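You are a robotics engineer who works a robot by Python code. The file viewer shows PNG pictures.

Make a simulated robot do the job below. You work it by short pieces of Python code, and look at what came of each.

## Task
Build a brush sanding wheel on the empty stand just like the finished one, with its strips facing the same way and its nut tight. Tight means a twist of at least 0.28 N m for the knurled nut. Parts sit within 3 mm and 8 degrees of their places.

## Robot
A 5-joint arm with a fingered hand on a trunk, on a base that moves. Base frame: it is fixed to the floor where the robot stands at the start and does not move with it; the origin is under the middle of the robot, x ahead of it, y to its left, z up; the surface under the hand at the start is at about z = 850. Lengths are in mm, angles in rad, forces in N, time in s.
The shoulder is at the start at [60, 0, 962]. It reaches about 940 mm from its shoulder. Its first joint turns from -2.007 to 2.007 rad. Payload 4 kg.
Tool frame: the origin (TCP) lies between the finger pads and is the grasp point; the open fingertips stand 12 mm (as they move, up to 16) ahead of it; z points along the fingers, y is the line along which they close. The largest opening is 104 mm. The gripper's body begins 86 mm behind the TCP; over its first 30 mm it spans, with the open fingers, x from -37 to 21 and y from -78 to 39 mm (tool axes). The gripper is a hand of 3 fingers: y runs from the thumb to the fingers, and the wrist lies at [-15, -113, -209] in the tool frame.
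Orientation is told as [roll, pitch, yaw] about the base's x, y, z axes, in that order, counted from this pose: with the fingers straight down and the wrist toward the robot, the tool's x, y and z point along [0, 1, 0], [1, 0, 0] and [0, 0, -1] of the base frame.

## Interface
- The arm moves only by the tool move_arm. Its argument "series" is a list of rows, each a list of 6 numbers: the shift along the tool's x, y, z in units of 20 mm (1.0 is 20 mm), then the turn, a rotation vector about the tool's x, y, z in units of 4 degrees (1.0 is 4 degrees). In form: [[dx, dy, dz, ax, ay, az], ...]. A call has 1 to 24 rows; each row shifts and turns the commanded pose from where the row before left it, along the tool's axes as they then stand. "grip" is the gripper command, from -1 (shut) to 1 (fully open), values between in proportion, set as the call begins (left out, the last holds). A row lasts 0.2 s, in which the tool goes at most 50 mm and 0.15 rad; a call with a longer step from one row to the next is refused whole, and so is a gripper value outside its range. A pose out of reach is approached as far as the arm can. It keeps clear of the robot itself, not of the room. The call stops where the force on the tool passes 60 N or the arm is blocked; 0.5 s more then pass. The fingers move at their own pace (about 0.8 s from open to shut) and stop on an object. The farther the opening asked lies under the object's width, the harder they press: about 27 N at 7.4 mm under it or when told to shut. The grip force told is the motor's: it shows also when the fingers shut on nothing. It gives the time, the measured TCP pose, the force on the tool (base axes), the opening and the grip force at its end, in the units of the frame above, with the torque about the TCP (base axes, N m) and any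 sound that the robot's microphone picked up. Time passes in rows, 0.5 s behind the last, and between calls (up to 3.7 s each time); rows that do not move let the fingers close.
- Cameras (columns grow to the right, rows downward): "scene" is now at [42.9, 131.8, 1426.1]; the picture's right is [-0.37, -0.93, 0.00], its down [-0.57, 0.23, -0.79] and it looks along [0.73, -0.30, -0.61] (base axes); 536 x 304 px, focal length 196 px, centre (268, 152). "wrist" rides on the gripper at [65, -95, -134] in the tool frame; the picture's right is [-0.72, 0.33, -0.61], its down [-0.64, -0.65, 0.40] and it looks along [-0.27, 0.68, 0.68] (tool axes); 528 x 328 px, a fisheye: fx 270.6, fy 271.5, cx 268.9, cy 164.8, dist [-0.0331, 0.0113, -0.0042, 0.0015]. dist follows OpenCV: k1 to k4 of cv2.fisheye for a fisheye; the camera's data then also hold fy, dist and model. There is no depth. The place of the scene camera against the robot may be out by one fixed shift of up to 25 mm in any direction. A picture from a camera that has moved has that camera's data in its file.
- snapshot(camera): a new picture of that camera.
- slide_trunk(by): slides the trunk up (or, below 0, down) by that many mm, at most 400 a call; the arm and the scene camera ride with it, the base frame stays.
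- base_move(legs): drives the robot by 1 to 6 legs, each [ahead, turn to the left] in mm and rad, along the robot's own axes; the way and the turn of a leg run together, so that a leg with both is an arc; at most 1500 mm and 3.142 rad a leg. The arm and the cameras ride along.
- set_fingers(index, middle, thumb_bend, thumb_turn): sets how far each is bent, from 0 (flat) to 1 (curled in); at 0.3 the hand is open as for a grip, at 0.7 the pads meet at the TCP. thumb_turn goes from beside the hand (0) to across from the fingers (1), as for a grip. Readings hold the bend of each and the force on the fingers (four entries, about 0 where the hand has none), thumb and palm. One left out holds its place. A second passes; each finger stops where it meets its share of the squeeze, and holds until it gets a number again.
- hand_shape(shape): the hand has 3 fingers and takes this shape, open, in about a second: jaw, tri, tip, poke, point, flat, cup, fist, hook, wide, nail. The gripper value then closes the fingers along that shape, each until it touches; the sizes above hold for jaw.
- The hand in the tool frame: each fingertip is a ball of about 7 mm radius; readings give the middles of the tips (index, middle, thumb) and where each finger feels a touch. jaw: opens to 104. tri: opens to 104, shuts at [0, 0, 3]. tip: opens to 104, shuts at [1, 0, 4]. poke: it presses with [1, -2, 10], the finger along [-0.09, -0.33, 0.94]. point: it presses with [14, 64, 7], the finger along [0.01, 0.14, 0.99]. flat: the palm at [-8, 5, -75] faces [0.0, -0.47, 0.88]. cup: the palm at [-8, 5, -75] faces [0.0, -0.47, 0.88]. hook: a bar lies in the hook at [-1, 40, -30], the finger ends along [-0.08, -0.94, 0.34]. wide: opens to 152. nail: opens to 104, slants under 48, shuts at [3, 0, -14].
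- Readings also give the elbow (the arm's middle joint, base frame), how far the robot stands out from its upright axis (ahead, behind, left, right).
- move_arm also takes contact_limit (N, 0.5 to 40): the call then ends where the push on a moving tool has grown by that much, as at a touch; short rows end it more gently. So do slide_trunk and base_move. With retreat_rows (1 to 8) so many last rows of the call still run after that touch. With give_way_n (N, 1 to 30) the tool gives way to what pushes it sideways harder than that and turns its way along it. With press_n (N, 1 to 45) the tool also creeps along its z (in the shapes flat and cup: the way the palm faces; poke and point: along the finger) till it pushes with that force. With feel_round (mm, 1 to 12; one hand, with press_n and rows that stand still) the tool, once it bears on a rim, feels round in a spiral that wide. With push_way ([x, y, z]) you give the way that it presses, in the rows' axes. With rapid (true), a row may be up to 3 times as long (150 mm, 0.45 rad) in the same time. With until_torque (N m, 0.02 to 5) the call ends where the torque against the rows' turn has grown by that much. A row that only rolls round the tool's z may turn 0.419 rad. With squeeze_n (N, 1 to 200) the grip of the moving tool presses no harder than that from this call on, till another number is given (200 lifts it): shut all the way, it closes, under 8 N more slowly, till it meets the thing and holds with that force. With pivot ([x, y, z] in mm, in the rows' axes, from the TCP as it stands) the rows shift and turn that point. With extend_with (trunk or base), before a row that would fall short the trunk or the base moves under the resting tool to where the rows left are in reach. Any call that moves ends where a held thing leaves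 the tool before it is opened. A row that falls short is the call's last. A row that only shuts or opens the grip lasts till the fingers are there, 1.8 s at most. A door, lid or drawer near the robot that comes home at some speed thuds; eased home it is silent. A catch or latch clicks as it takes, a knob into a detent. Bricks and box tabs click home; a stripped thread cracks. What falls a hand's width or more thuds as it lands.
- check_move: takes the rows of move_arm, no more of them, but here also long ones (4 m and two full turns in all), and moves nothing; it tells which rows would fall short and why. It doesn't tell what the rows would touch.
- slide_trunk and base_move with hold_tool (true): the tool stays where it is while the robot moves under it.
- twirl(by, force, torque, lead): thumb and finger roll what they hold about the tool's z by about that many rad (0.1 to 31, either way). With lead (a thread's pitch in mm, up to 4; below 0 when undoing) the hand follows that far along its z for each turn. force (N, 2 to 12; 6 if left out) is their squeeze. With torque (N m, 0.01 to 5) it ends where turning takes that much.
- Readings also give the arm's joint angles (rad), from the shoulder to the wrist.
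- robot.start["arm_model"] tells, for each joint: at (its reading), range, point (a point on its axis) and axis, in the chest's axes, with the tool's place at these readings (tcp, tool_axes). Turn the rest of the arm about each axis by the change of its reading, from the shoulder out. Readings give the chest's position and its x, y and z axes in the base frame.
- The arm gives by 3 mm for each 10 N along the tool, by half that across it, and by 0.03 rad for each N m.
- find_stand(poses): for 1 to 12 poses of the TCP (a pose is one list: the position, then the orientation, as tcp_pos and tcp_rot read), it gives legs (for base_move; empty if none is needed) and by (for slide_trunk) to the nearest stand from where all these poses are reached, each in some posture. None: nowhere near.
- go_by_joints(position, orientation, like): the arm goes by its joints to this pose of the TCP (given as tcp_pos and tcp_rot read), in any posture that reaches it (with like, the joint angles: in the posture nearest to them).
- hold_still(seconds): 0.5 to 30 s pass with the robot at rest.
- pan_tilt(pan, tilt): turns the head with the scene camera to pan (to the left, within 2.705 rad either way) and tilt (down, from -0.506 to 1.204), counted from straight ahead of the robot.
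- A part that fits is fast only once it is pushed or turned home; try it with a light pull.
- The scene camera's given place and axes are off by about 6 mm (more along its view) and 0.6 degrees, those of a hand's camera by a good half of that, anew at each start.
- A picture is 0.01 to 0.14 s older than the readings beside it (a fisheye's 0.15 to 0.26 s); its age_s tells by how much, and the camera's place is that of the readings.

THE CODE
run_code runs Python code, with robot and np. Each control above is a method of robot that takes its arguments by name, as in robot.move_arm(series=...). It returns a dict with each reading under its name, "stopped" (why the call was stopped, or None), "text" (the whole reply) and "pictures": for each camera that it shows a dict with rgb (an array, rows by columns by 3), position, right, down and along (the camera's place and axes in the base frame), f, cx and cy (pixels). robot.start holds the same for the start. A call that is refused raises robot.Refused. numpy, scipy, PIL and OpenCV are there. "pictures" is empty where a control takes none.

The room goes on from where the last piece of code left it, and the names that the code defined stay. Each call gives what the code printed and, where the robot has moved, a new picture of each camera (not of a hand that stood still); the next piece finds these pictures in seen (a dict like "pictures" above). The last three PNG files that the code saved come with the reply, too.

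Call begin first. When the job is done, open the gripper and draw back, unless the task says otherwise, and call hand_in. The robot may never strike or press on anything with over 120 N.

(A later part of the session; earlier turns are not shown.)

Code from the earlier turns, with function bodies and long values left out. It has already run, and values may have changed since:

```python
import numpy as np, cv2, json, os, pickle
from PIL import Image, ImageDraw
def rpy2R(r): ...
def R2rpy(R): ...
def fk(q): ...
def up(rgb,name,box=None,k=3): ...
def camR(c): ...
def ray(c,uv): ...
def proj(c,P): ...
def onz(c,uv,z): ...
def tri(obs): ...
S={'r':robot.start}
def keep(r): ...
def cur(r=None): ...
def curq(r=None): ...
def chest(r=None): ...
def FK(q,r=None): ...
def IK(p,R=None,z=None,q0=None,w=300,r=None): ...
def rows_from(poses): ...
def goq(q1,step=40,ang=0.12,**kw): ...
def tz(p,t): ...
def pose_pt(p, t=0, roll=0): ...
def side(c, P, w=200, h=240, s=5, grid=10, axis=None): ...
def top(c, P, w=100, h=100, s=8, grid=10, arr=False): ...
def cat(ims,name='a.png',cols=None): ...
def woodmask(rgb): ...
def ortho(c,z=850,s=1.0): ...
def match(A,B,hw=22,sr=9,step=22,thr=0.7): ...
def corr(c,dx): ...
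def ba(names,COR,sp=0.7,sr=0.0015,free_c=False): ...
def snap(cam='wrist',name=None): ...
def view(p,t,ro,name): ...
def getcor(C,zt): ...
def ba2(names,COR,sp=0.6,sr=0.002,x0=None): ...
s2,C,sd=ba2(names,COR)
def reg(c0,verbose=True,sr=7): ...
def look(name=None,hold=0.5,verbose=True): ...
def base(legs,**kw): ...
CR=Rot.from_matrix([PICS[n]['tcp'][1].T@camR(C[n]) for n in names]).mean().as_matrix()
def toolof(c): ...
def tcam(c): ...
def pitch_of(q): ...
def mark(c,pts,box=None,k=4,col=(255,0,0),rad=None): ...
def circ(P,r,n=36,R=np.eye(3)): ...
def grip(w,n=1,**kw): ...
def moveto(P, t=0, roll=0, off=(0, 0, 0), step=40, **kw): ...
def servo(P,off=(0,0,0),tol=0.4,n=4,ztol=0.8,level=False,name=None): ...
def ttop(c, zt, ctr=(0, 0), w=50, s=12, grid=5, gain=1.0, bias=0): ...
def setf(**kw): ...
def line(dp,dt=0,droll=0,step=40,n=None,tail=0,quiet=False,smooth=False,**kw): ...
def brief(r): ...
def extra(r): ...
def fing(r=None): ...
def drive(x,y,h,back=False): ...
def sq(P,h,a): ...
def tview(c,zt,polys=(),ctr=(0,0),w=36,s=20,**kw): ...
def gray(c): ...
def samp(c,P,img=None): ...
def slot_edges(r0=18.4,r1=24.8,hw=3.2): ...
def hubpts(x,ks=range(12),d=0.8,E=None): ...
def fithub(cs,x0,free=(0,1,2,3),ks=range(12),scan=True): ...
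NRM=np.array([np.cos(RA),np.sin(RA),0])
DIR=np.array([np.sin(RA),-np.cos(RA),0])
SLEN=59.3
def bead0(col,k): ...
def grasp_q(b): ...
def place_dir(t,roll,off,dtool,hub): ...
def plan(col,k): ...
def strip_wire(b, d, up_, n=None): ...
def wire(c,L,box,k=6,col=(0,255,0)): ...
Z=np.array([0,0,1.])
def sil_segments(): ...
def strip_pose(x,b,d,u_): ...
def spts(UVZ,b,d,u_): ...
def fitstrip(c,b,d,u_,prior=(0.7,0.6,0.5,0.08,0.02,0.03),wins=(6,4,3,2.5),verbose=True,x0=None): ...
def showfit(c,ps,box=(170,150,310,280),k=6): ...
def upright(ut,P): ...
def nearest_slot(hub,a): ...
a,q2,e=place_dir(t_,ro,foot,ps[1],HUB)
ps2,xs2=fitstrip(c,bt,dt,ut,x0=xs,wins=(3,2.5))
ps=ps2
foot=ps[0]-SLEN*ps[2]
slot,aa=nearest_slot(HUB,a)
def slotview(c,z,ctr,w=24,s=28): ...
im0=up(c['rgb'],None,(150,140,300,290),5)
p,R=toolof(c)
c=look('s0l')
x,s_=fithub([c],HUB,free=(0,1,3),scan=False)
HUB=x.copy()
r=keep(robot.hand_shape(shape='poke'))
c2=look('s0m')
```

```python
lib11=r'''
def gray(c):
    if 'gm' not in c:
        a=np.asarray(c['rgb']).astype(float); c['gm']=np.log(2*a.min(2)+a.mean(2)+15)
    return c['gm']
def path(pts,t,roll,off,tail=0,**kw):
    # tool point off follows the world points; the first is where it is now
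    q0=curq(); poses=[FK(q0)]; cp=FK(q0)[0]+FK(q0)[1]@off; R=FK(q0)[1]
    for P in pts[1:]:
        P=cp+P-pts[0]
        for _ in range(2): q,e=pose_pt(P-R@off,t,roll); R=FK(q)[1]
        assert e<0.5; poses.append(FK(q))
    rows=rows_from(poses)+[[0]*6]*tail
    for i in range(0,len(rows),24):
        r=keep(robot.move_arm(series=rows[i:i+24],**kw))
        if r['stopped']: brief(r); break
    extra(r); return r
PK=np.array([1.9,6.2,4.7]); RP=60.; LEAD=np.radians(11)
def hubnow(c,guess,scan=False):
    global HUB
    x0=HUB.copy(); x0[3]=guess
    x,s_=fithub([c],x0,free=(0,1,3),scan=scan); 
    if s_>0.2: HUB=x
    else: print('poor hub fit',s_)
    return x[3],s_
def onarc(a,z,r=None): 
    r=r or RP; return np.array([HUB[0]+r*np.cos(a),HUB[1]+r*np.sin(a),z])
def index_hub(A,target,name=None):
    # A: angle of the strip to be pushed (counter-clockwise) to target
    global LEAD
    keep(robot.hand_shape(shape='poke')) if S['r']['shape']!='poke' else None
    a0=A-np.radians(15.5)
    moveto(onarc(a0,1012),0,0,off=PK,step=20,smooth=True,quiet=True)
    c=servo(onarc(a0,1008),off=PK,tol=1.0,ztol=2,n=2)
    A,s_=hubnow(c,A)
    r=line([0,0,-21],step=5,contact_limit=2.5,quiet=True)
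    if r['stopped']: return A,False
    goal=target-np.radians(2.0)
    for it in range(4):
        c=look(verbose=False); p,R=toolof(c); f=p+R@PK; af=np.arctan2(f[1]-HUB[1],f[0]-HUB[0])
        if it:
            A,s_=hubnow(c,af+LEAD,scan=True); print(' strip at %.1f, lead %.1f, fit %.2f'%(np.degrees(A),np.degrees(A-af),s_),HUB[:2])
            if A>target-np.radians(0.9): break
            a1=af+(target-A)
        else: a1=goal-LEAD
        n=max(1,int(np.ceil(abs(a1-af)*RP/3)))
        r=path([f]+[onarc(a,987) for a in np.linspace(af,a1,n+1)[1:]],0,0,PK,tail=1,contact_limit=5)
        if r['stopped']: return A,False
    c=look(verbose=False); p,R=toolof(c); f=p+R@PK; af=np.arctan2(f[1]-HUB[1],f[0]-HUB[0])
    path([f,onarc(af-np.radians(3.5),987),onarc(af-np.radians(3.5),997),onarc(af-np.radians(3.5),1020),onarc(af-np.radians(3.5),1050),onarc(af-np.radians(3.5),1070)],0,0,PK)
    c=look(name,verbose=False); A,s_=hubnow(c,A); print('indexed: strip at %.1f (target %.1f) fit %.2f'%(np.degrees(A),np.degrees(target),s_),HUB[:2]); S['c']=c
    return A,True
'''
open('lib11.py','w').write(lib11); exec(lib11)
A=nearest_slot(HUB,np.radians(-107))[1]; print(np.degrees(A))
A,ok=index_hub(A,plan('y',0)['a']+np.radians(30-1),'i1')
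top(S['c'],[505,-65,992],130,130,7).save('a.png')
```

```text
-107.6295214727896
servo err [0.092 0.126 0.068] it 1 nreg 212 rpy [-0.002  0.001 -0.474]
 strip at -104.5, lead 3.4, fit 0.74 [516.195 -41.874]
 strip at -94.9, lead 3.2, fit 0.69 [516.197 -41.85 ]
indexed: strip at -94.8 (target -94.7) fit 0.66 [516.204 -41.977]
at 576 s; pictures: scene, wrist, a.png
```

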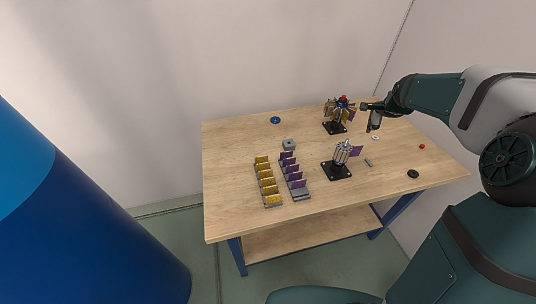

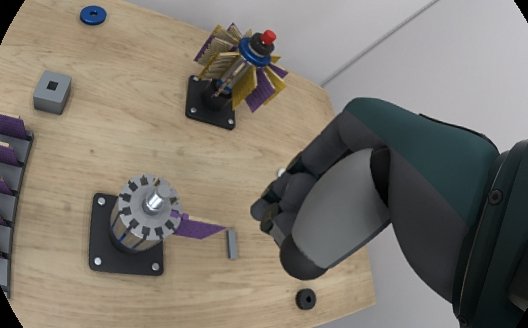

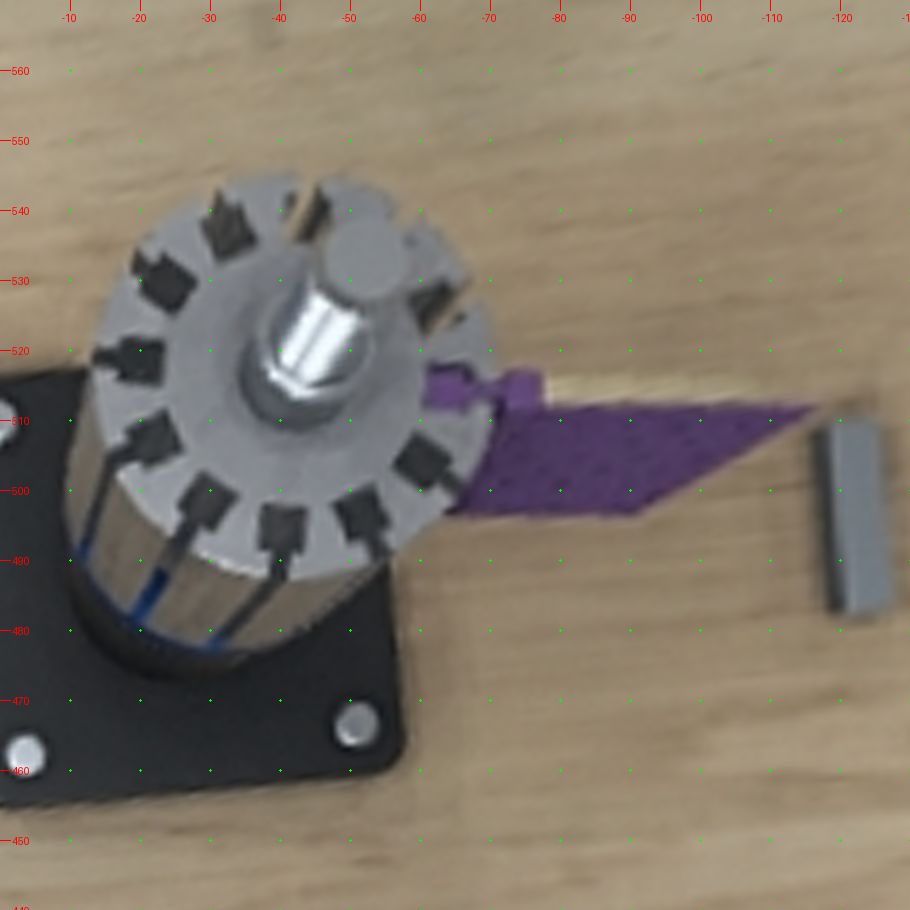

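```python
print(S['r']['fingertips'],S['r']['bend'])
imP=mark(tcam(S['c']),np.vstack([circ(t,7,24,CR) for t in S['r']['fingertips']]+[[0,0,0]]),(220,160,340,280),6)
lib12=r'''
FITPOS=[470,60,1062]
def pick(col,k,tag):
    P=plan(col,k); S['P']=P
    if S['r']['shape']!='tri': keep(robot.hand_shape(shape='tri'))
    assert cur()[0][2]>1055
    moveto(P['p']+[0,0,160],P['t'],P['roll'],step=35,smooth=True,quiet=True,grip=24/52-1)
    moveto(P['p']+[0,0,25],P['t'],P['roll'],step=25,smooth=True,quiet=True)
    c=servo(P['p']+[0,0,25],tol=0.8,ztol=2,n=2,name=tag+'a')
    im0=wire(c,strip_wire(P['b'],DIR,Z),(170,170,310,300),5)
    # is the strip where it should be? look at the colour of the bead's and the shoulder's tops
    img=np.asarray(c['rgb']).astype(float); col3=np.array([samp(c,spts([(0,0,0),(10.8,0,0),(25,-2.8,15)],P['b'],DIR,Z),img[...,i]) for i in range(3)]).T
    good=((col3[:,2]-col3[:,1]>12) if col=='p' else (col3[:,1]/np.maximum(col3[:,2],1)>1.6)).all()
    if not good: im0.save('a.png'); print('strip not where expected',col3); return None
    r=line([0,0,-25],step=6,contact_limit=3,quiet=True)
    if r['stopped']: return None
    c=servo(P['p'],tol=0.6,ztol=1,n=3,name=tag+'b')
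    grip(0,n=4,squeeze_n=6); keep(robot.hold_still(seconds=1)); fing()
    c=look(tag+'c',verbose=False); p,R=toolof(c)
    P['ps0']=(R.T@(P['b']-p),R.T@DIR,R.T@Z)
    r=line([0,0,20],step=4,contact_limit=4,quiet=True)
    if r['stopped']: return None
    line([0,0,110],step=20,smooth=True,quiet=True)
    moveto([560,-10,1100] if k>2 else [520,30,1100],P['t'],P['roll'],step=25,smooth=True,quiet=True)
    a,q2,e=place_dir(P['t'],P['roll'],P['off'],P['dtool'],HUB); slot,aa=nearest_slot(HUB,a)
    moveto(slot+[0,0,55],P['t'],P['roll'],off=P['off'],step=25,smooth=True,quiet=True); fing()
    c=look(tag+'d',verbose=False); hubnow(c,HUB[3])
    P['ps'],P['xs']=fitstrip(c,*P['ps0'])
    cat([im0,showfit(c,P['ps'],k=5)],'a.png')
    return P
'''
open('lib12.py','w').write(lib12); exec(lib12)
imP.save('b.png')
P=pick('y',0,'s1')
```

```text
[[3.1, -0.6, 3.0], [-9.1, -3.5, -47.4], [6.0, -2.6, -41.0]] [0.71, 0.93, 1.0, 1.0]
servo err [-0.181 -0.176  0.481] it 1 nreg 169 rpy [ 0.095 -0.003  0.093]
t 586.8 pos [400.4, 244.1, 915.7] rot [0.096, -0.006, 0.094] F [0.6, -0.5, 0.2] M [-0.01, -0.04, 0.0] w 24.8 gf 0.0 stop stopped in row 5: the force on the tool changed by as much as was aske
at 587 s; pictures: scene, wrist, b.png
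```

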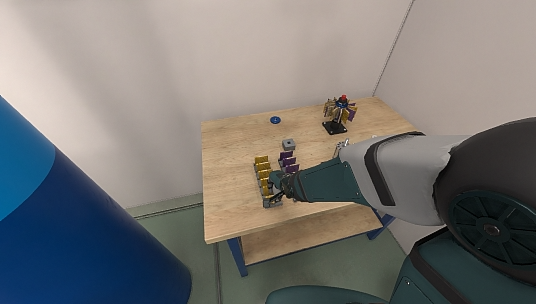

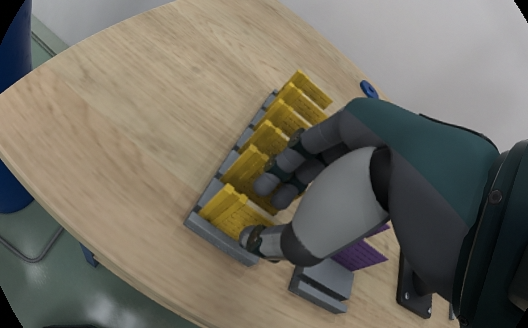

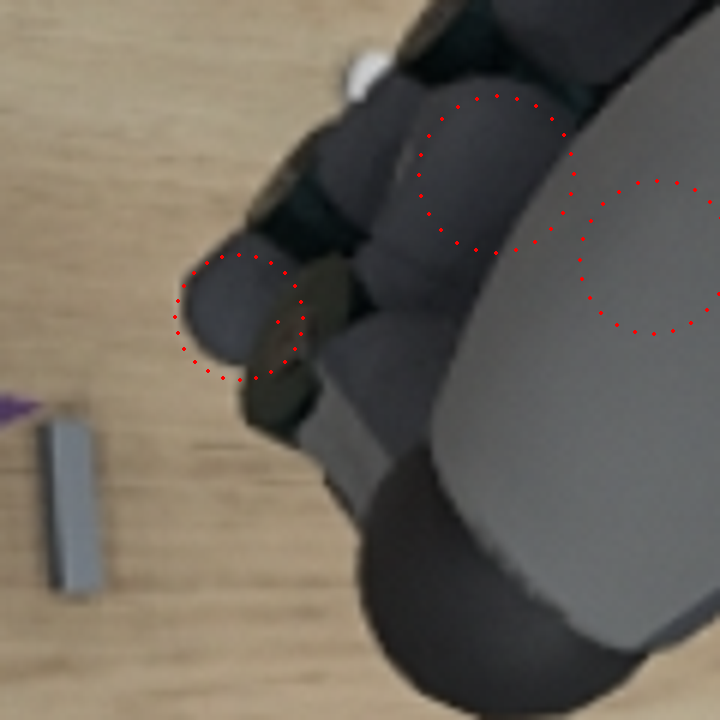

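```python
PK=np.array([2.5,-0.3,3.2]); LEAD=np.radians(9.5)
print(S['r']['text'])
P=S['P']; c=look('s1x'); fing(); print(toolof(c)[0],P['p'])
cat([wire(C['s1a'],strip_wire(P['b'],DIR,Z)+strip_wire(bead0('y',1),DIR,Z),(170,120,330,280),5),wire(c,strip_wire(P['b'],DIR,Z)+strip_wire(bead0('y',1),DIR,Z),(170,120,330,280),5)])
```

```text
time_s: 586.8
tcp_pos: [400.4, 244.1, 915.7]
tcp_rot: [0.096, -0.006, 0.094]
contact_force: [0.6, -0.5, 0.2]
moment: [-0.01, -0.04, 0.0]
gripper_width: 24.8
gripper_force: 0.0
shape: tri
bend: [0.61, 0.6, 0.6, 1.0]
finger forces: [0.1, 0.0, 0.0, 0.0, 0.0, 0.1]
fingertips: [[7.9, 17.1, 3.6], [-9.0, 18.0, 3.9], [-0.2, -20.0, 1.7]]
joint angles: [-0.476, 0.108, 0.0, 2.484, 0.0, -0.11, 0.157]
elbow: [76.6, 151.9, 1403.5]
joints allow a turn about the tool's z of: [0.0, 0.0]
trunk travel left (down, up): [-584.0, 406.0]
robot x, y, heading: [-54.0, 151.4, -0.253]
stands out: [475.0, 286.0, 326.0, 326.0]
chest position: [-55.7, 150.8, 1070.3]
chest axes: [[0.9664, -0.2569, -0.0001], [0.2569, 0.9664, -0.0001], [0.0001, 0.0001, 1.0]]
head pan, tilt: [0.101, 0.801]
stopped in row 5: the force on the tool changed by as much as was asked; the commanded pose now lies on the row's line, as far along as the tool got
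reg n 160 dx [ 1.587 -0.792  2.939  0.13  -0.075 -0.136] med 0.06402152495002156
w 24.8 gf 0.0 ff [0.0, 0.1, 0.0, 0.1] tips [[7.9, 17.1, 3.6], [-9.0, 18.0, 3.9], [-0.2, -20.0, 1.7]] Fm [0.36, -0.32, -0.21] M [-0.02, 0.01, -0.04]
[400.357 244.176 914.285] [399.889 243.393 909.8  ]
at 587 s; pictures: scene, wrist, a.png
```

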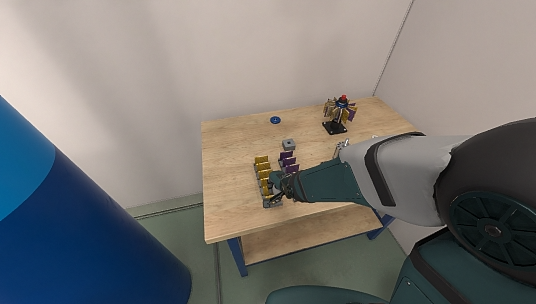

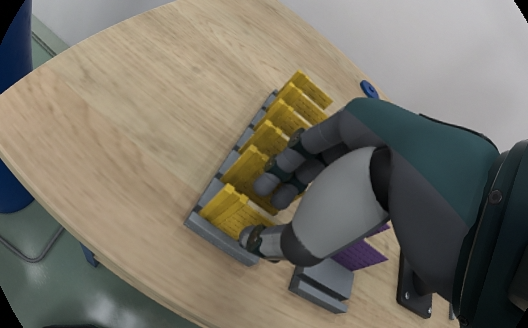

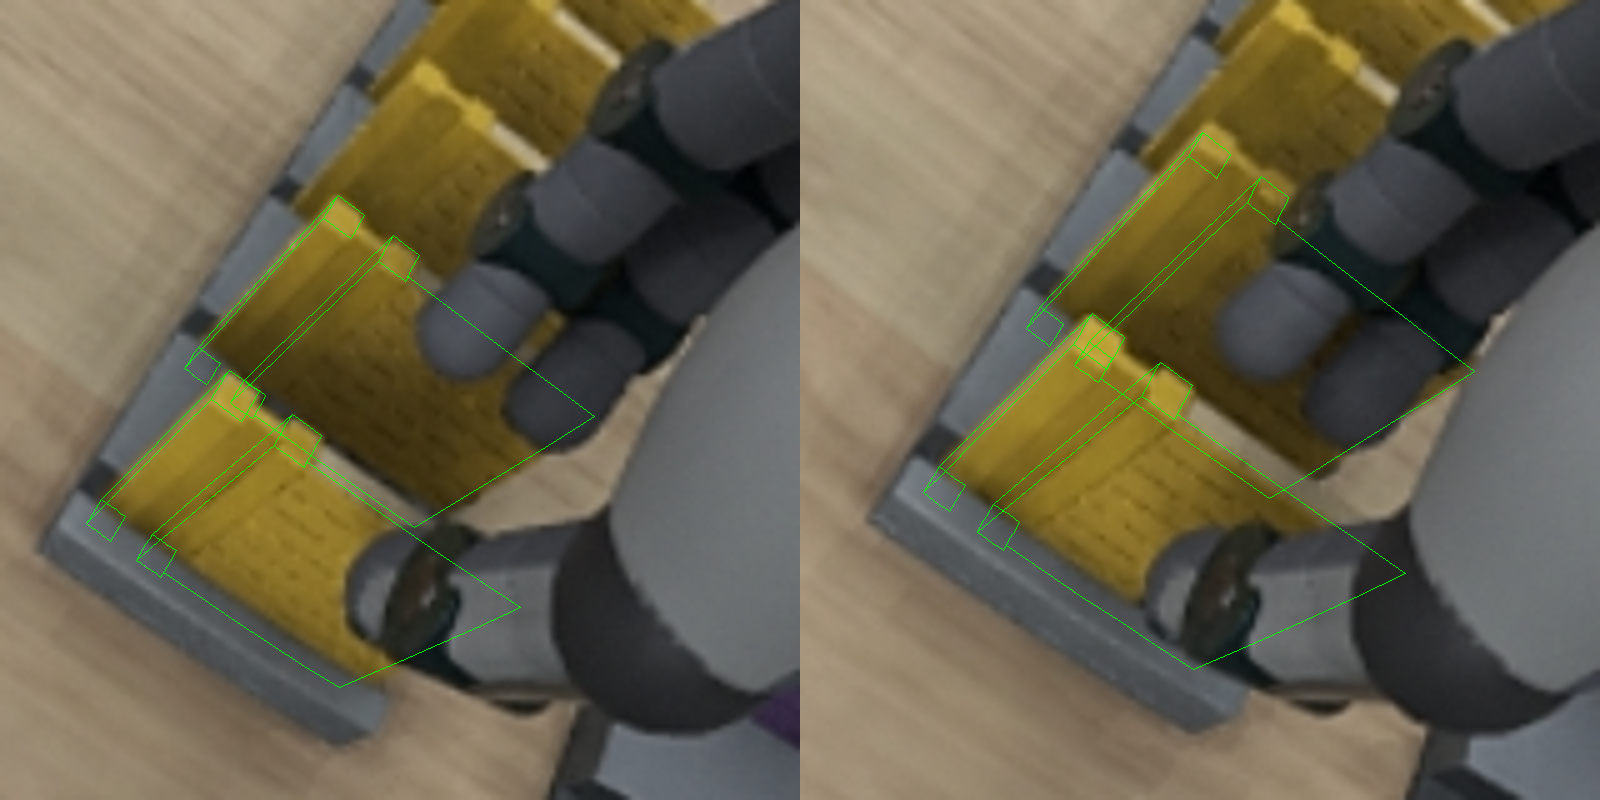

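```python
lib12=r'''
def pick(col,k,tag):
    P=plan(col,k); S['P']=P
    if S['r']['shape']!='tri': keep(robot.hand_shape(shape='tri'))
    assert cur()[0][2]>1055
    moveto(P['p']+[0,0,160],P['t'],P['roll'],step=35,smooth=True,quiet=True,grip=17/52-1)
    moveto(P['p']+[0,0,25],P['t'],P['roll'],step=25,smooth=True,quiet=True)
    c=servo(P['p']+[0,0,25]-NRM*1.0,tol=0.8,ztol=2,n=2,name=tag+'a')
    im0=wire(c,strip_wire(P['b'],DIR,Z),(170,170,310,300),5); P['im0']=im0
    img=np.asarray(c['rgb']).astype(float); col3=np.array([samp(c,spts([(0,-1,3),(10.8,-1,3),(22,-2.8,15)],P['b'],DIR,Z),img[...,i]) for i in range(3)]).T
    good=((col3[:,2]-col3[:,1]>12) if col=='p' else (col3[:,1]/np.maximum(col3[:,2],1)>1.6)).all()
    if not good: im0.save('a.png'); print('strip not where expected',col3); return None
    r=line([0,0,-25],step=6,contact_limit=3,quiet=True)
    if r['stopped']: return None
    return pick2(P,tag)
def pick2(P,tag):
    c=servo(P['p'],tol=0.6,ztol=1,n=3,name=tag+'b')
    grip(0,n=4,squeeze_n=6); keep(robot.hold_still(seconds=1)); fing()
    c=look(tag+'c',verbose=False); p,R=toolof(c)
    P['ps0']=(R.T@(P['b']-p),R.T@DIR,R.T@Z)
    r=line([0,0,20],step=4,contact_limit=4,quiet=True)
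    if r['stopped']: return None
    line([0,0,170],step=25,smooth=True,quiet=True)
    a,q2,e=place_dir(P['t'],P['roll'],P['off'],P['dtool'],HUB); slot,aa=nearest_slot(HUB,a)
    moveto(slot+[0,0,55],P['t'],P['roll'],off=P['off'],step=25,smooth=True,quiet=True); fing()
    c=look(tag+'d',verbose=False); hubnow(c,HUB[3])
    P['ps'],P['xs']=fitstrip(c,*P['ps0'])
    cat([P['im0'],showfit(c,P['ps'],k=5)],'a.png')
    return P
'''
open('lib12.py','w').write(lib12); exec(lib12)
grip(16,n=2); P['im0']=wire(C['s1a'],strip_wire(P['b'],DIR,Z),(170,170,310,300),5)
P=pick2(P,'s1')
if P:
    foot=P['ps'][0]-SLEN*P['ps'][2]; tr=upright(P['ps'][2],[496,-90,1050]); print('upright t,roll',tr,'grasp',P['t'],P['roll'])
    a,q2,e=place_dir(tr[0],P['roll'],foot,P['ps'][1],HUB); print(np.degrees([a,nearest_slot(HUB,a)[1]]),FK(q2)[1]@P['ps'][2])
```

```text
servo err [ 0.977 -0.524 -0.579] it 3 nreg 158 rpy [ 0.095 -0.005  0.094]
w 3.0 gf 5.8 ff [2.6, 2.3, 4.8, 0.1] tips [[8.1, 7.3, 4.7], [-7.9, 7.7, 4.5], [-0.2, -10.6, 3.5]] Fm [0.04, -0.03, 0.47] M [-0.03, 0.0, 0.01]
w 2.5 gf 6.4 ff [2.3, 2.6, 4.9, 0.0] tips [[8.1, 7.3, 4.7], [-8.1, 7.4, 4.2], [-0.4, -10.4, 2.5]] Fm None M [0.0, -0.08, -0.01]
strip fit dx [ 0.48  -3.441  0.672] deg [-0.626  0.592  0.492] n 64 rms 0.12 foot [24.144 -3.652 56.984]
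upright t,roll [0.021 0.138] grasp 0.005813127865653467 0.1572519064794502
[-123.454 -124.561] [-0.005 -0.011  1.   ]
at 605 s; pictures: scene, wrist, a.png
```

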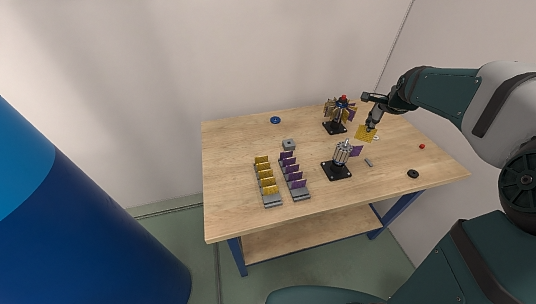

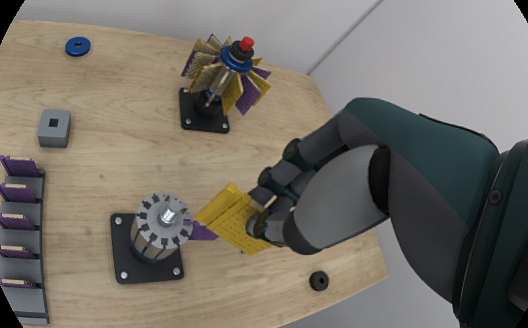

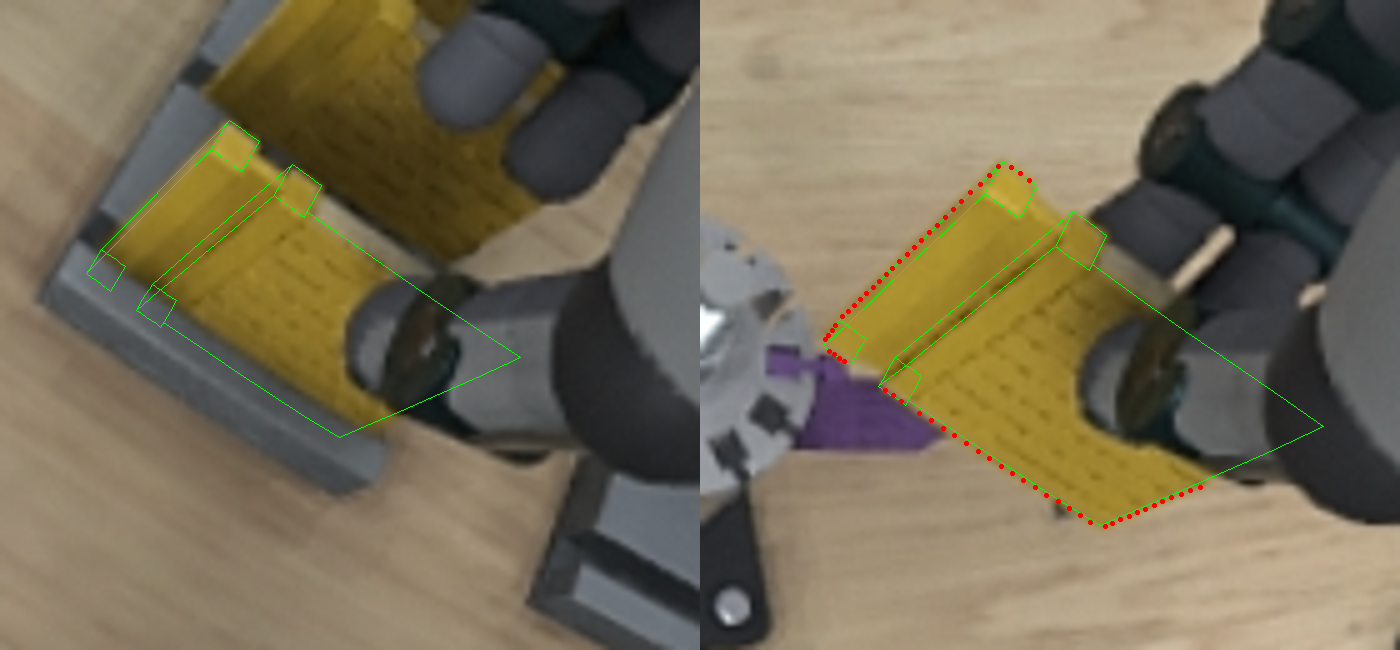

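```python
lib13=r'''
PRI=(0.8,2.0,0.35,0.08,0.02,0.03)
def insert(P,tag,depth=42):
    global aa
    c=C[tag+'d']; ps,xs=fitstrip(c,*P['ps0'],prior=PRI,x0=P['xs'],wins=(3,2.5))
    foot=ps[0]-SLEN*ps[2]; tr=upright(ps[2],[496,-90,1050]); t_=float(np.clip(tr[0],-0.08,0.08)); ro=P['roll']+float(np.clip((tr[1]-P['roll'])*0.5,-0.03,0.03))
    a,q2,e=place_dir(t_,ro,foot,ps[1],HUB); slot,aa=nearest_slot(HUB,a); print('strip dir %.1f slot %.1f'%tuple(np.degrees([a,aa])),'up',FK(q2)[1]@ps[2])
    if abs(a-aa)>np.radians(5.5): print('yaw mismatch too large'); return False
    r=moveto(slot+[0,0,25],t_,ro,off=foot,step=15,smooth=True,quiet=True)
    r=moveto(slot+[0,0,6],t_,ro,off=foot,step=8,contact_limit=3,quiet=True)
    c=look(tag+'e',verbose=False); hubnow(c,HUB[3]); slot,aa=nearest_slot(HUB,a)
    ps,xs=fitstrip(c,*P['ps0'],prior=PRI,x0=xs,wins=(3,2.5)); foot=ps[0]-SLEN*ps[2]
    P.update(foot=foot,slot=slot,aa=aa,ps=ps,xs=xs)
    return insert2(P,tag,depth)
def insert2(P,tag,depth=42,shift=(0,0)):
    foot,slot=P['foot'],P['slot']
    c=servo(slot+[shift[0],shift[1],2.0],off=foot,tol=0.28,ztol=0.8,n=7,name=tag+'f')
    p,R=toolof(c); im0=slotview(c,(p+R@foot)[2],slot,24,20)
    r=line([0,0,-8],step=1,contact_limit=1.8,quiet=True)
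    c=look(tag+'g',verbose=False); p,R=toolof(c); dz=(p+R@foot-slot); print('foot-slot',dz); fing()
    im1=up(c['rgb'],None,(150,160,270,280),4)
    # did the strip go down with the hand? compare its top and its outer lower corner with before
    ps=P['ps']; ps2,x2=fitstrip(c,*ps,prior=(1,1,1,0.08,0.05,0.08),wins=(5,3,2.5))
    if r['stopped'] or dz[2]>-4 or S['r']['mean force'][2]>1.2:
        cat([im0,slotview(c,HUB[2],slot,24,20),im1],'a.png'); print('not in'); return False
    r=line([0,0,-depth-dz[2]],step=4,contact_limit=3,quiet=True)
    c=look(tag+'h',verbose=False); p,R=toolof(c); dz=(p+R@foot-slot); print('foot-slot',dz); fing()
    im2=up(c['rgb'],None,(150,140,290,280),3.43)
    if r['stopped']: cat([im0,im1,im2],'a.png'); return False
    grip(14,n=3)
    line([0,0,70],step=12,contact_limit=4,quiet=True)
    c=look(tag+'i',verbose=False); hubnow(c,HUB[3]); print('hub',HUB,np.degrees(HUB[3]))
    cat([im0,im1,im2,top(c,[HUB[0]-12,HUB[1]-22,992],80,80,6)],'a.png',2)
    return True
'''
open('lib13.py','w').write(lib13); exec(lib13)
print(insert(P,'s1'))
```

```text
strip fit dx [ 0.48  -3.44   0.578] deg [-0.59   0.593  0.432] n 64 rms 0.12 foot [24.137 -3.587 57.077]
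strip dir -123.0 slot -124.6 up [-0.003 -0.005  1.   ]
strip fit dx [ 0.523 -3.012  0.085] deg [-0.958  0.251 -0.104] n 64 rms 0.11 foot [23.729 -3.211 57.716]
servo err [0.18  0.051 0.141] it 1 nreg 246 rpy [ 0.091 -0.02  -0.58 ]
foot-slot [-0.042 -0.134 -5.424]
w 3.1 gf 6.2 ff [2.4, 2.3, 4.8, 0.0] tips [[8.1, 7.3, 4.7], [-8.1, 7.4, 4.2], [-0.4, -10.4, 2.5]] Fm [-0.19, -0.16, 0.04] M [0.02, -0.01, -0.01]
strip fit dx [ 0.086 -0.708 -0.259] deg [ 0.7   -0.515 -2.988] n 64 rms 0.25 foot [23.07  -1.754 58.204]
foot-slot [ -0.12    0.029 -41.407]
w 3.1 gf 5.6 ff [2.5, 2.4, 4.9, 0.1] tips [[8.1, 7.3, 4.7], [-9.3, 7.6, 3.2], [-0.4, -10.4, 2.5]] Fm [-0.01, -0.2, -0.03] M [0.02, 0.02, 0.0]
hub [516.313 -42.039 992.863  -1.628] -93.28238336236835
True
at 619 s; pictures: scene, wrist, a.png
```

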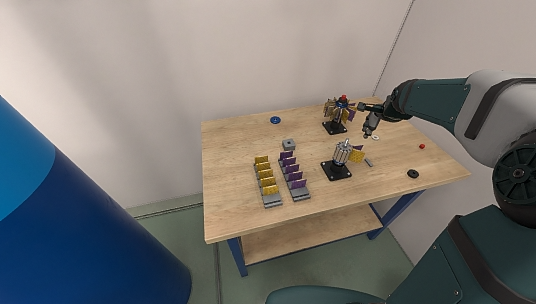

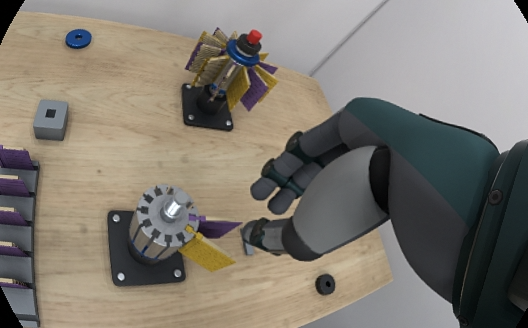

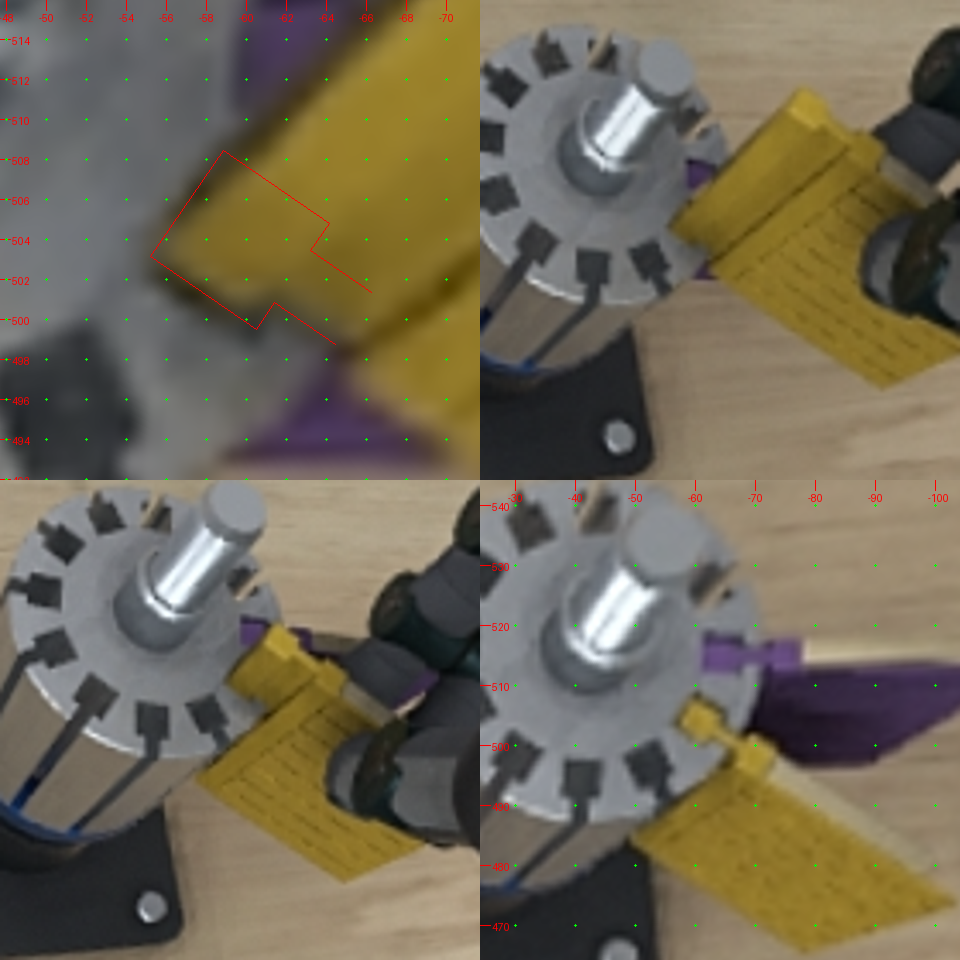

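```python
DONE=['p0','y0']
def cycle(col,k):
    tag='t%s%d'%(col,k); Pp=S['P']
    A=nearest_slot(HUB,Pp['aa'])[1]
    if cur()[0][2]<1068: line([0,0,1070-cur()[0][2]],step=15,quiet=True)
    A,ok=index_hub(A,plan(col,k)['a']+np.radians(30-0.5),tag+'x')
    if not ok: print('index failed'); return False
    P=pick(col,k,tag)
    if not P: print('pick failed'); return False
    os.replace('a.png','b.png')
    ok=insert(P,tag)
    if ok: DONE.append(col+str(k))
    print(ok,DONE); return ok
cycle('p',1)
```

```text
servo err [ 0.16  -0.141  0.348] it 1 nreg 201 rpy [-0.001  0.004 -0.468]
 strip at -80.0, lead 11.4, fit 0.71 [516.322 -41.959]
indexed: strip at -79.7 (target -79.8) fit 0.69 [516.247 -41.916]
servo err [-0.258 -0.476 -0.417] it 1 nreg 42 rpy [-0.085 -0.006  0.089]
servo err [ 0.209  0.26  -0.047] it 1 nreg 18 rpy [-0.082 -0.007  0.082]
w 0.1 gf 6.3 ff [3.3, 3.7, 7.0, 0.0] tips [[9.7, 8.3, 4.3], [-8.4, 7.8, 3.3], [-0.3, -7.6, 2.5]] Fm [0.16, 0.13, -0.05] M [0.01, -0.01, -0.01]
w 0.1 gf 5.6 ff [3.5, 3.4, 6.9, 0.0] tips [[9.7, 8.3, 4.3], [-8.4, 7.8, 3.3], [1.0, -8.0, 3.3]] Fm None M [0.02, -0.02, -0.01]
strip fit dx [-1.349 -1.261  1.12 ] deg [ 0.422  0.147 -3.747] n 64 rms 0.11 foot [35.79   0.638 50.433]
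strip fit dx [-1.375 -1.311  1.123] deg [ 0.469  0.154 -3.777] n 64 rms 0.11 foot [35.819  0.645 50.423]
strip dir -112.6 slot -109.8 up [-0.    -0.001  1.   ]
strip fit dx [-1.42  -1.37   1.161] deg [ 0.427  0.213 -3.976] n 64 rms 0.16 foot [35.904  0.654 50.348]
servo err [-0.314 -0.239  0.15 ] it 7 nreg 252 rpy [-0.083 -0.001 -0.342]
foot-slot [-0.124  0.181 -6.078]
w 0.1 gf 5.9 ff [3.2, 3.6, 6.8, 0.1] tips [[8.8, 9.1, 4.0], [-8.4, 7.8, 3.3], [0.7, -7.2, 4.7]] Fm [-0.04, -0.19, 0.32] M [0.0, -0.01, -0.05]
strip fit dx [-0.092 -0.158  0.428] deg [-0.49  -0.617  0.097] n 63 rms 0.25 foot [35.474 -0.021 50.274]
foot-slot [  0.424   0.164 -42.798]
w 0.1 gf 5.7 ff [3.0, 3.9, 7.0, 0.0] tips [[9.2, 8.0, 4.3], [-8.4, 7.8, 3.3], [0.7, -7.2, 4.7]] Fm [-0.28, 0.17, 0.29] M [-0.02, 0.06, -0.01]
hub [516.212 -41.994 992.863  -1.376] -78.81701649423576
True ['p0', 'y0', 'p1']
at 674 s; pictures: scene, wrist, b.png, a.png
```

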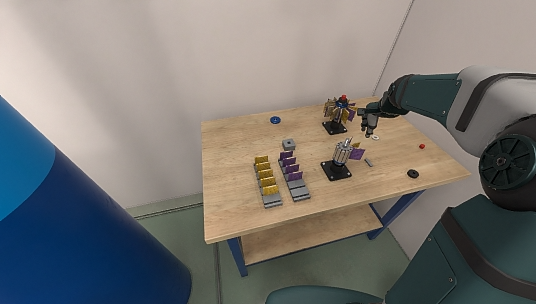

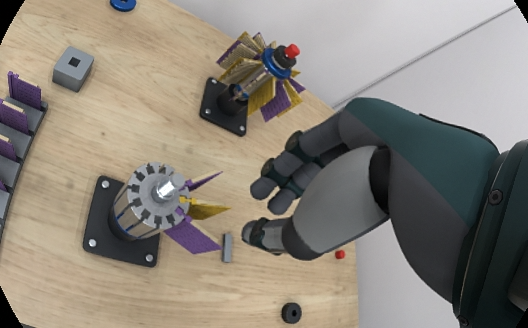

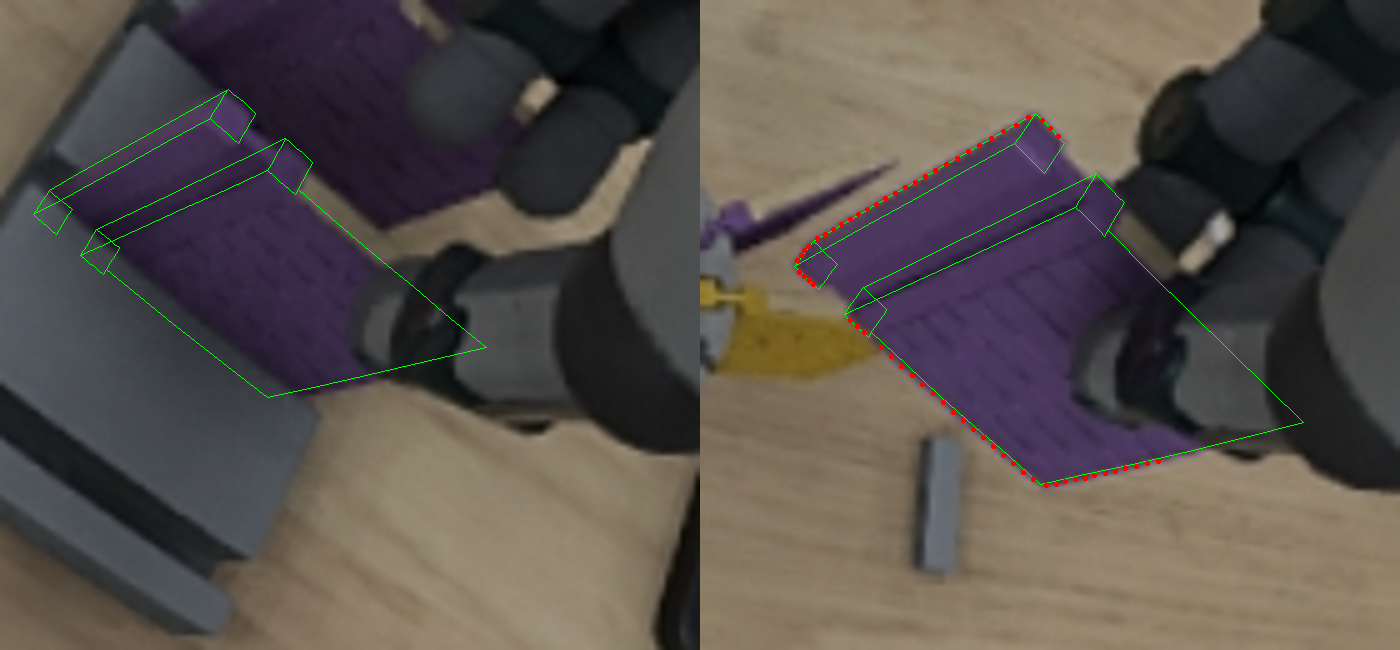

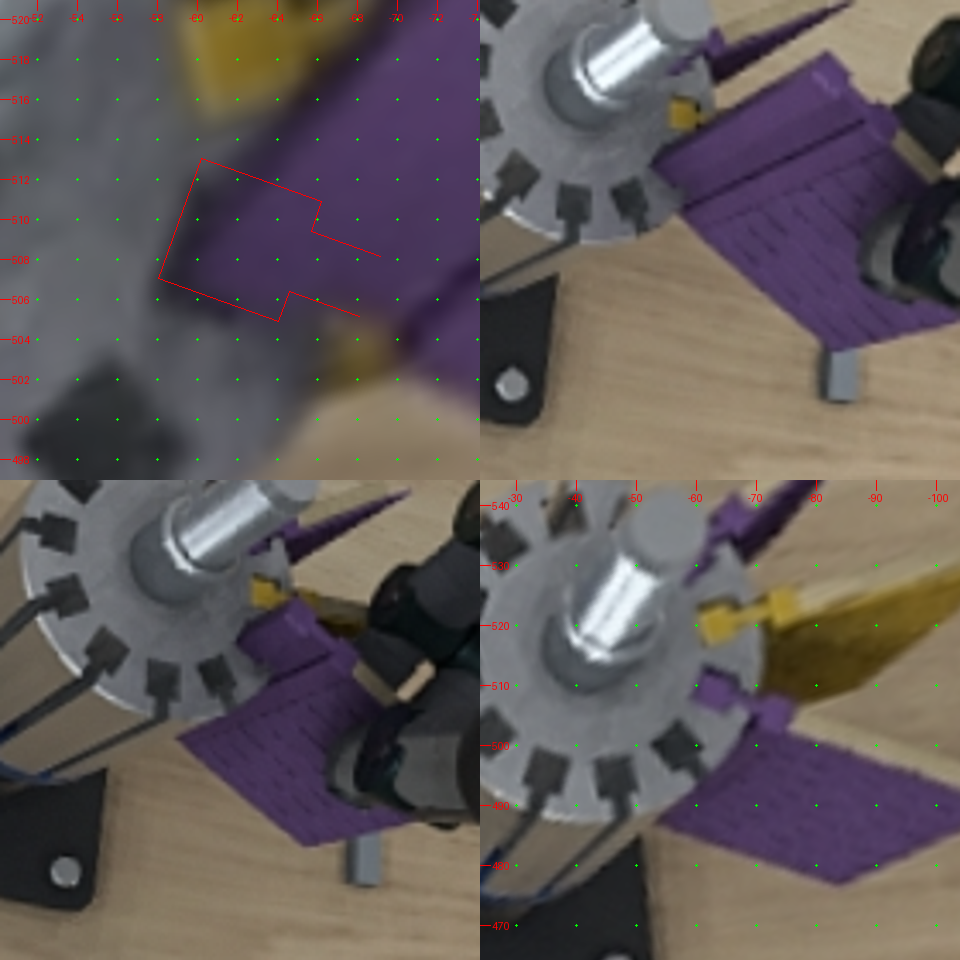

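```python
LEAD=np.radians(10.5)
cycle('y',1)
```

```text
servo err [0.341 0.352 0.484] it 1 nreg 193 rpy [-0.001 -0.003 -0.476]
 strip at -96.8, lead 10.5, fit 0.69 [516.362 -41.802]
 strip at -94.7, lead 9.4, fit 0.70 [516.272 -41.95 ]
 strip at -93.4, lead 9.9, fit 0.69 [516.264 -41.904]
indexed: strip at -93.2 (target -93.7) fit 0.65 [516.124 -41.897]
servo err [-0.124  0.306  0.403] it 1 nreg 189 rpy [0.086 0.001 0.092]
servo err [-0.166 -0.178 -0.325] it 1 nreg 176 rpy [0.087 0.001 0.093]
w 2.4 gf 6.2 ff [2.7, 2.9, 5.8, 0.0] tips [[9.2, 7.7, 4.6], [-8.0, 8.1, 4.3], [-0.1, -9.0, 3.3]] Fm [0.06, 0.17, -0.1] M [-0.02, -0.02, -0.03]
w 0.5 gf 5.9 ff [3.0, 2.6, 5.6, 0.0] tips [[9.2, 7.7, 4.6], [-8.7, 7.7, 3.6], [-0.1, -9.0, 3.3]] Fm None M [0.01, -0.02, 0.02]
strip fit dx [ 0.191 -1.611  0.774] deg [-1.632 -0.792 -1.368] n 64 rms 0.17 foot [24.051 -2.432 57.036]
strip fit dx [ 0.216 -1.583  0.647] deg [-1.602 -0.792 -1.424] n 64 rms 0.17 foot [24.014 -2.348 57.161]
strip dir -125.0 slot -123.3 up [0.002 0.004 1.   ]
strip fit dx [ 0.369 -1.632  0.605] deg [-1.571 -0.528 -1.483] n 64 rms 0.13 foot [24.107 -2.334 57.076]
servo err [-0.151 -0.77   0.67 ] it 7 nreg 219 rpy [ 0.098 -0.025 -0.589]
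t 723.0 pos [489.3, -84.0, 1047.2] rot [0.097, -0.029, -0.589] F [0.2, -0.5, 1.7] M [-0.02, -0.01, 0.01] w 0.4 gf 6.1 stop stopped in row 4: the force on the tool changed by as much as was aske
foot-slot [0.194 0.335 0.338]
w 0.4 gf 6.3 ff [3.1, 2.8, 6.0, 0.0] tips [[8.7, 6.9, 4.0], [-8.7, 7.7, 3.6], [-0.1, -9.0, 3.3]] Fm [-0.68, -0.33, 1.6] M [0.04, -0.03, 0.01]
strip fit dx [0.248 0.073 0.088] deg [0.249 1.624 0.575] n 64 rms 0.13 foot [25.387 -2.29  56.236]
not in
False ['p0', 'y0', 'p1']
at 723 s; pictures: scene, wrist, b.png, a.png
```

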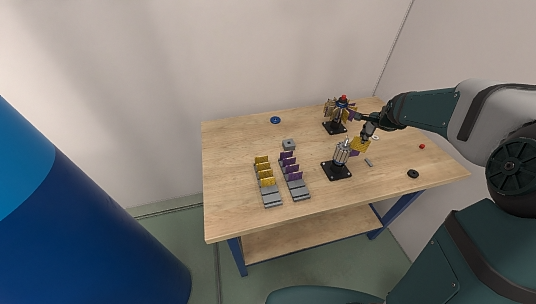

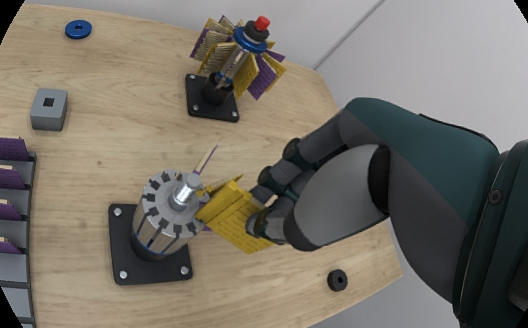

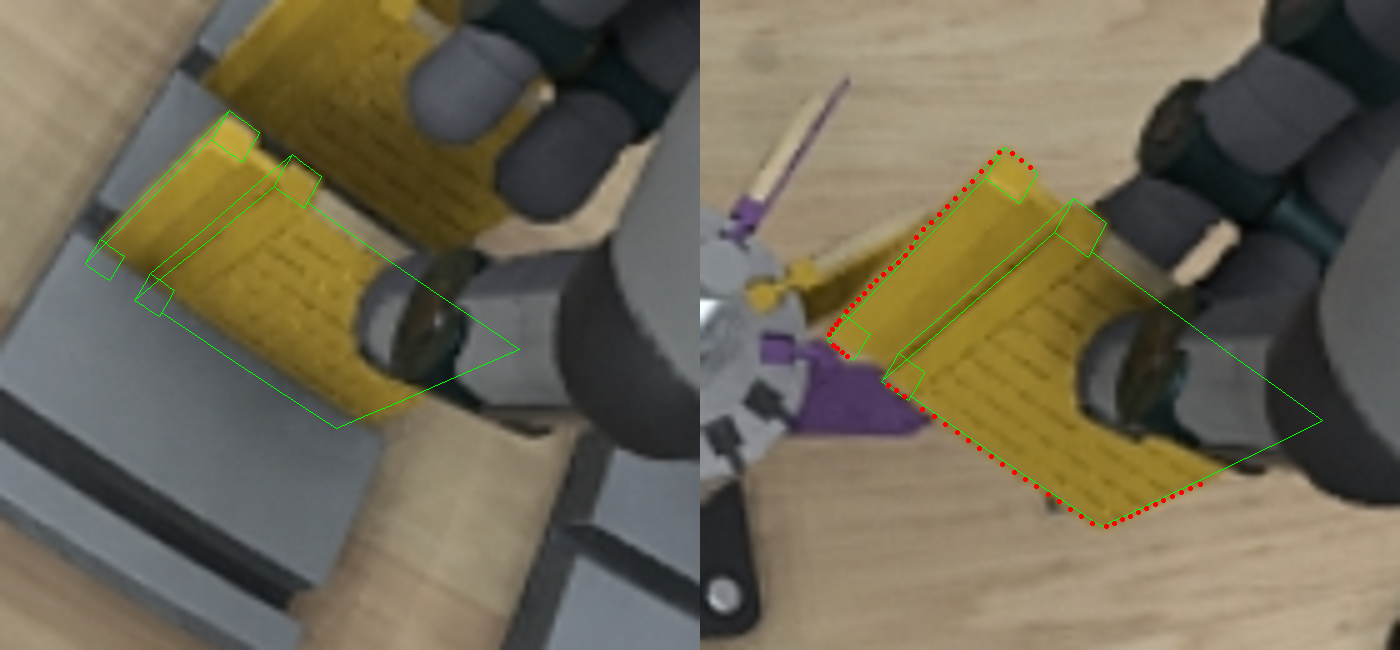

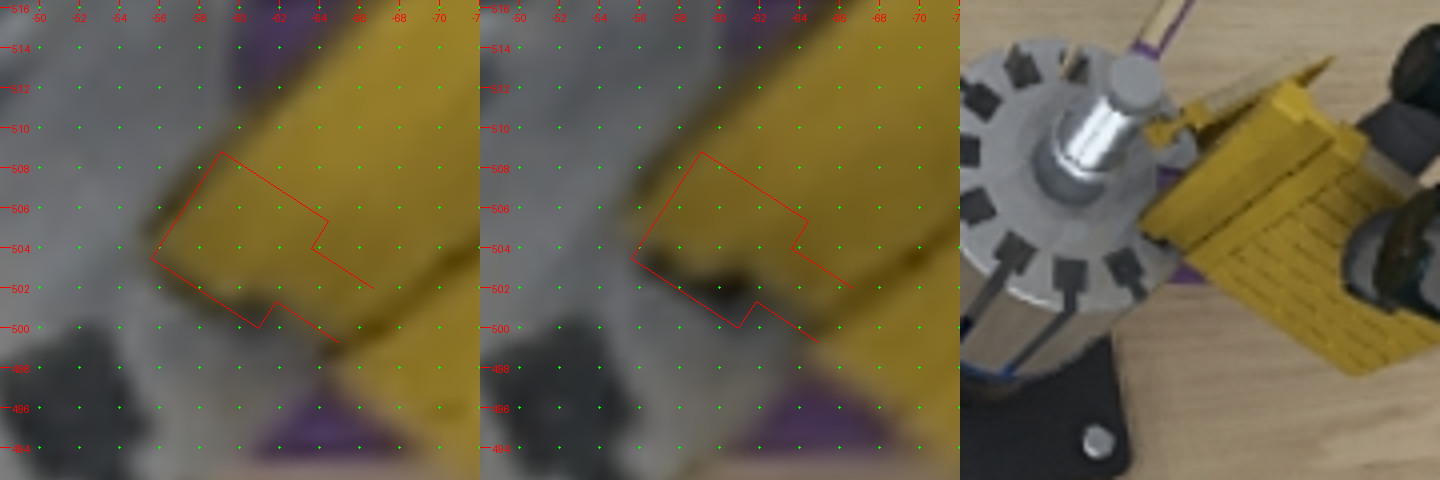

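```python
lib14=r'''
def servo(P,off=(0,0,0),tol=0.4,n=4,ztol=0.8,level=False,name=None,gain=1.0,log=False):
    P=np.array(P,float); off=np.array(off,float)
    for i in range(n+1):
        c=look(None,verbose=False); p,R=toolof(c); e=P-(p+R@off)
        if log: print('  e',e)
        if (np.hypot(*e[:2])<tol and abs(e[2])<ztol) or i==n: break
        if np.linalg.norm(e)>8: print('large error',e); break
        line(e*(gain if np.linalg.norm(e)<1.5 else 1),quiet=True)
    if name: C[name]=c
    print('servo err',e,'it',i,'nreg',c['nreg'],'rpy',R2rpy(R)); S['c']=c; S['e']=e
    return c
def retry(P,tag):
    line([0,0,4],n=1,quiet=True)
    c=look(tag+'e',verbose=False); hubnow(c,HUB[3]); slot,aa=nearest_slot(HUB,P['aa'])
    ps,xs=fitstrip(c,*P['ps'],prior=(0.5,0.7,0.3,0.05,0.05,0.03),wins=(4,3,2.5)); foot=ps[0]-SLEN*ps[2]
    P.update(foot=foot,slot=slot,aa=aa,ps=ps)
    return insert2(P,tag)
'''
open('lib14.py','w').write(lib14); exec(lib14)
lib13=lib13.replace("tol=0.28,ztol=0.8,n=7,name=tag+'f')","tol=0.28,ztol=0.9,n=16,gain=0.6,log=LOGS,name=tag+'f')"); LOGS=True
open('lib13.py','w').write(lib13); exec(lib13)
P=S['P']; ok=retry(P,'ty1')
if ok: DONE.append('y1')
print(ok)
```

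```text
strip fit dx [ 0.211 -0.088  0.083] deg [0.078 0.37  0.564] n 64 rms 0.13 foot [24.261 -2.639 56.804]
  e [-0.025 -0.704 -2.501]
  e [ 0.04  -0.03   0.522]
servo err [ 0.04  -0.03   0.522] it 1 nreg 217 rpy [ 0.097 -0.025 -0.589]
foot-slot [ 0.695 -0.233 -6.518]
w 0.4 gf 6.6 ff [2.9, 2.8, 5.6, 0.0] tips [[8.7, 6.9, 4.0], [-8.7, 7.7, 3.6], [-0.1, -9.0, 3.3]] Fm [0.18, 0.13, -0.26] M [0.0, 0.04, -0.01]
strip fit dx [ 0.11   0.167 -0.944] deg [-0.121 -0.894 -1.1  ] n 64 rms 0.30 foot [23.208 -2.064 58.137]
foot-slot [  0.775  -0.586 -41.582]
w 0.2 gf 6.1 ff [2.5, 3.1, 6.0, 0.0] tips [[8.7, 6.9, 4.0], [-9.0, 8.1, 3.9], [-0.1, -9.0, 3.3]] Fm [-1.0, 0.1, 0.47] M [-0.01, 0.01, 0.0]
hub [516.329 -41.982 992.863  -1.617] -92.66187812125723
True
at 737 s; pictures: scene, wrist, a.png
```

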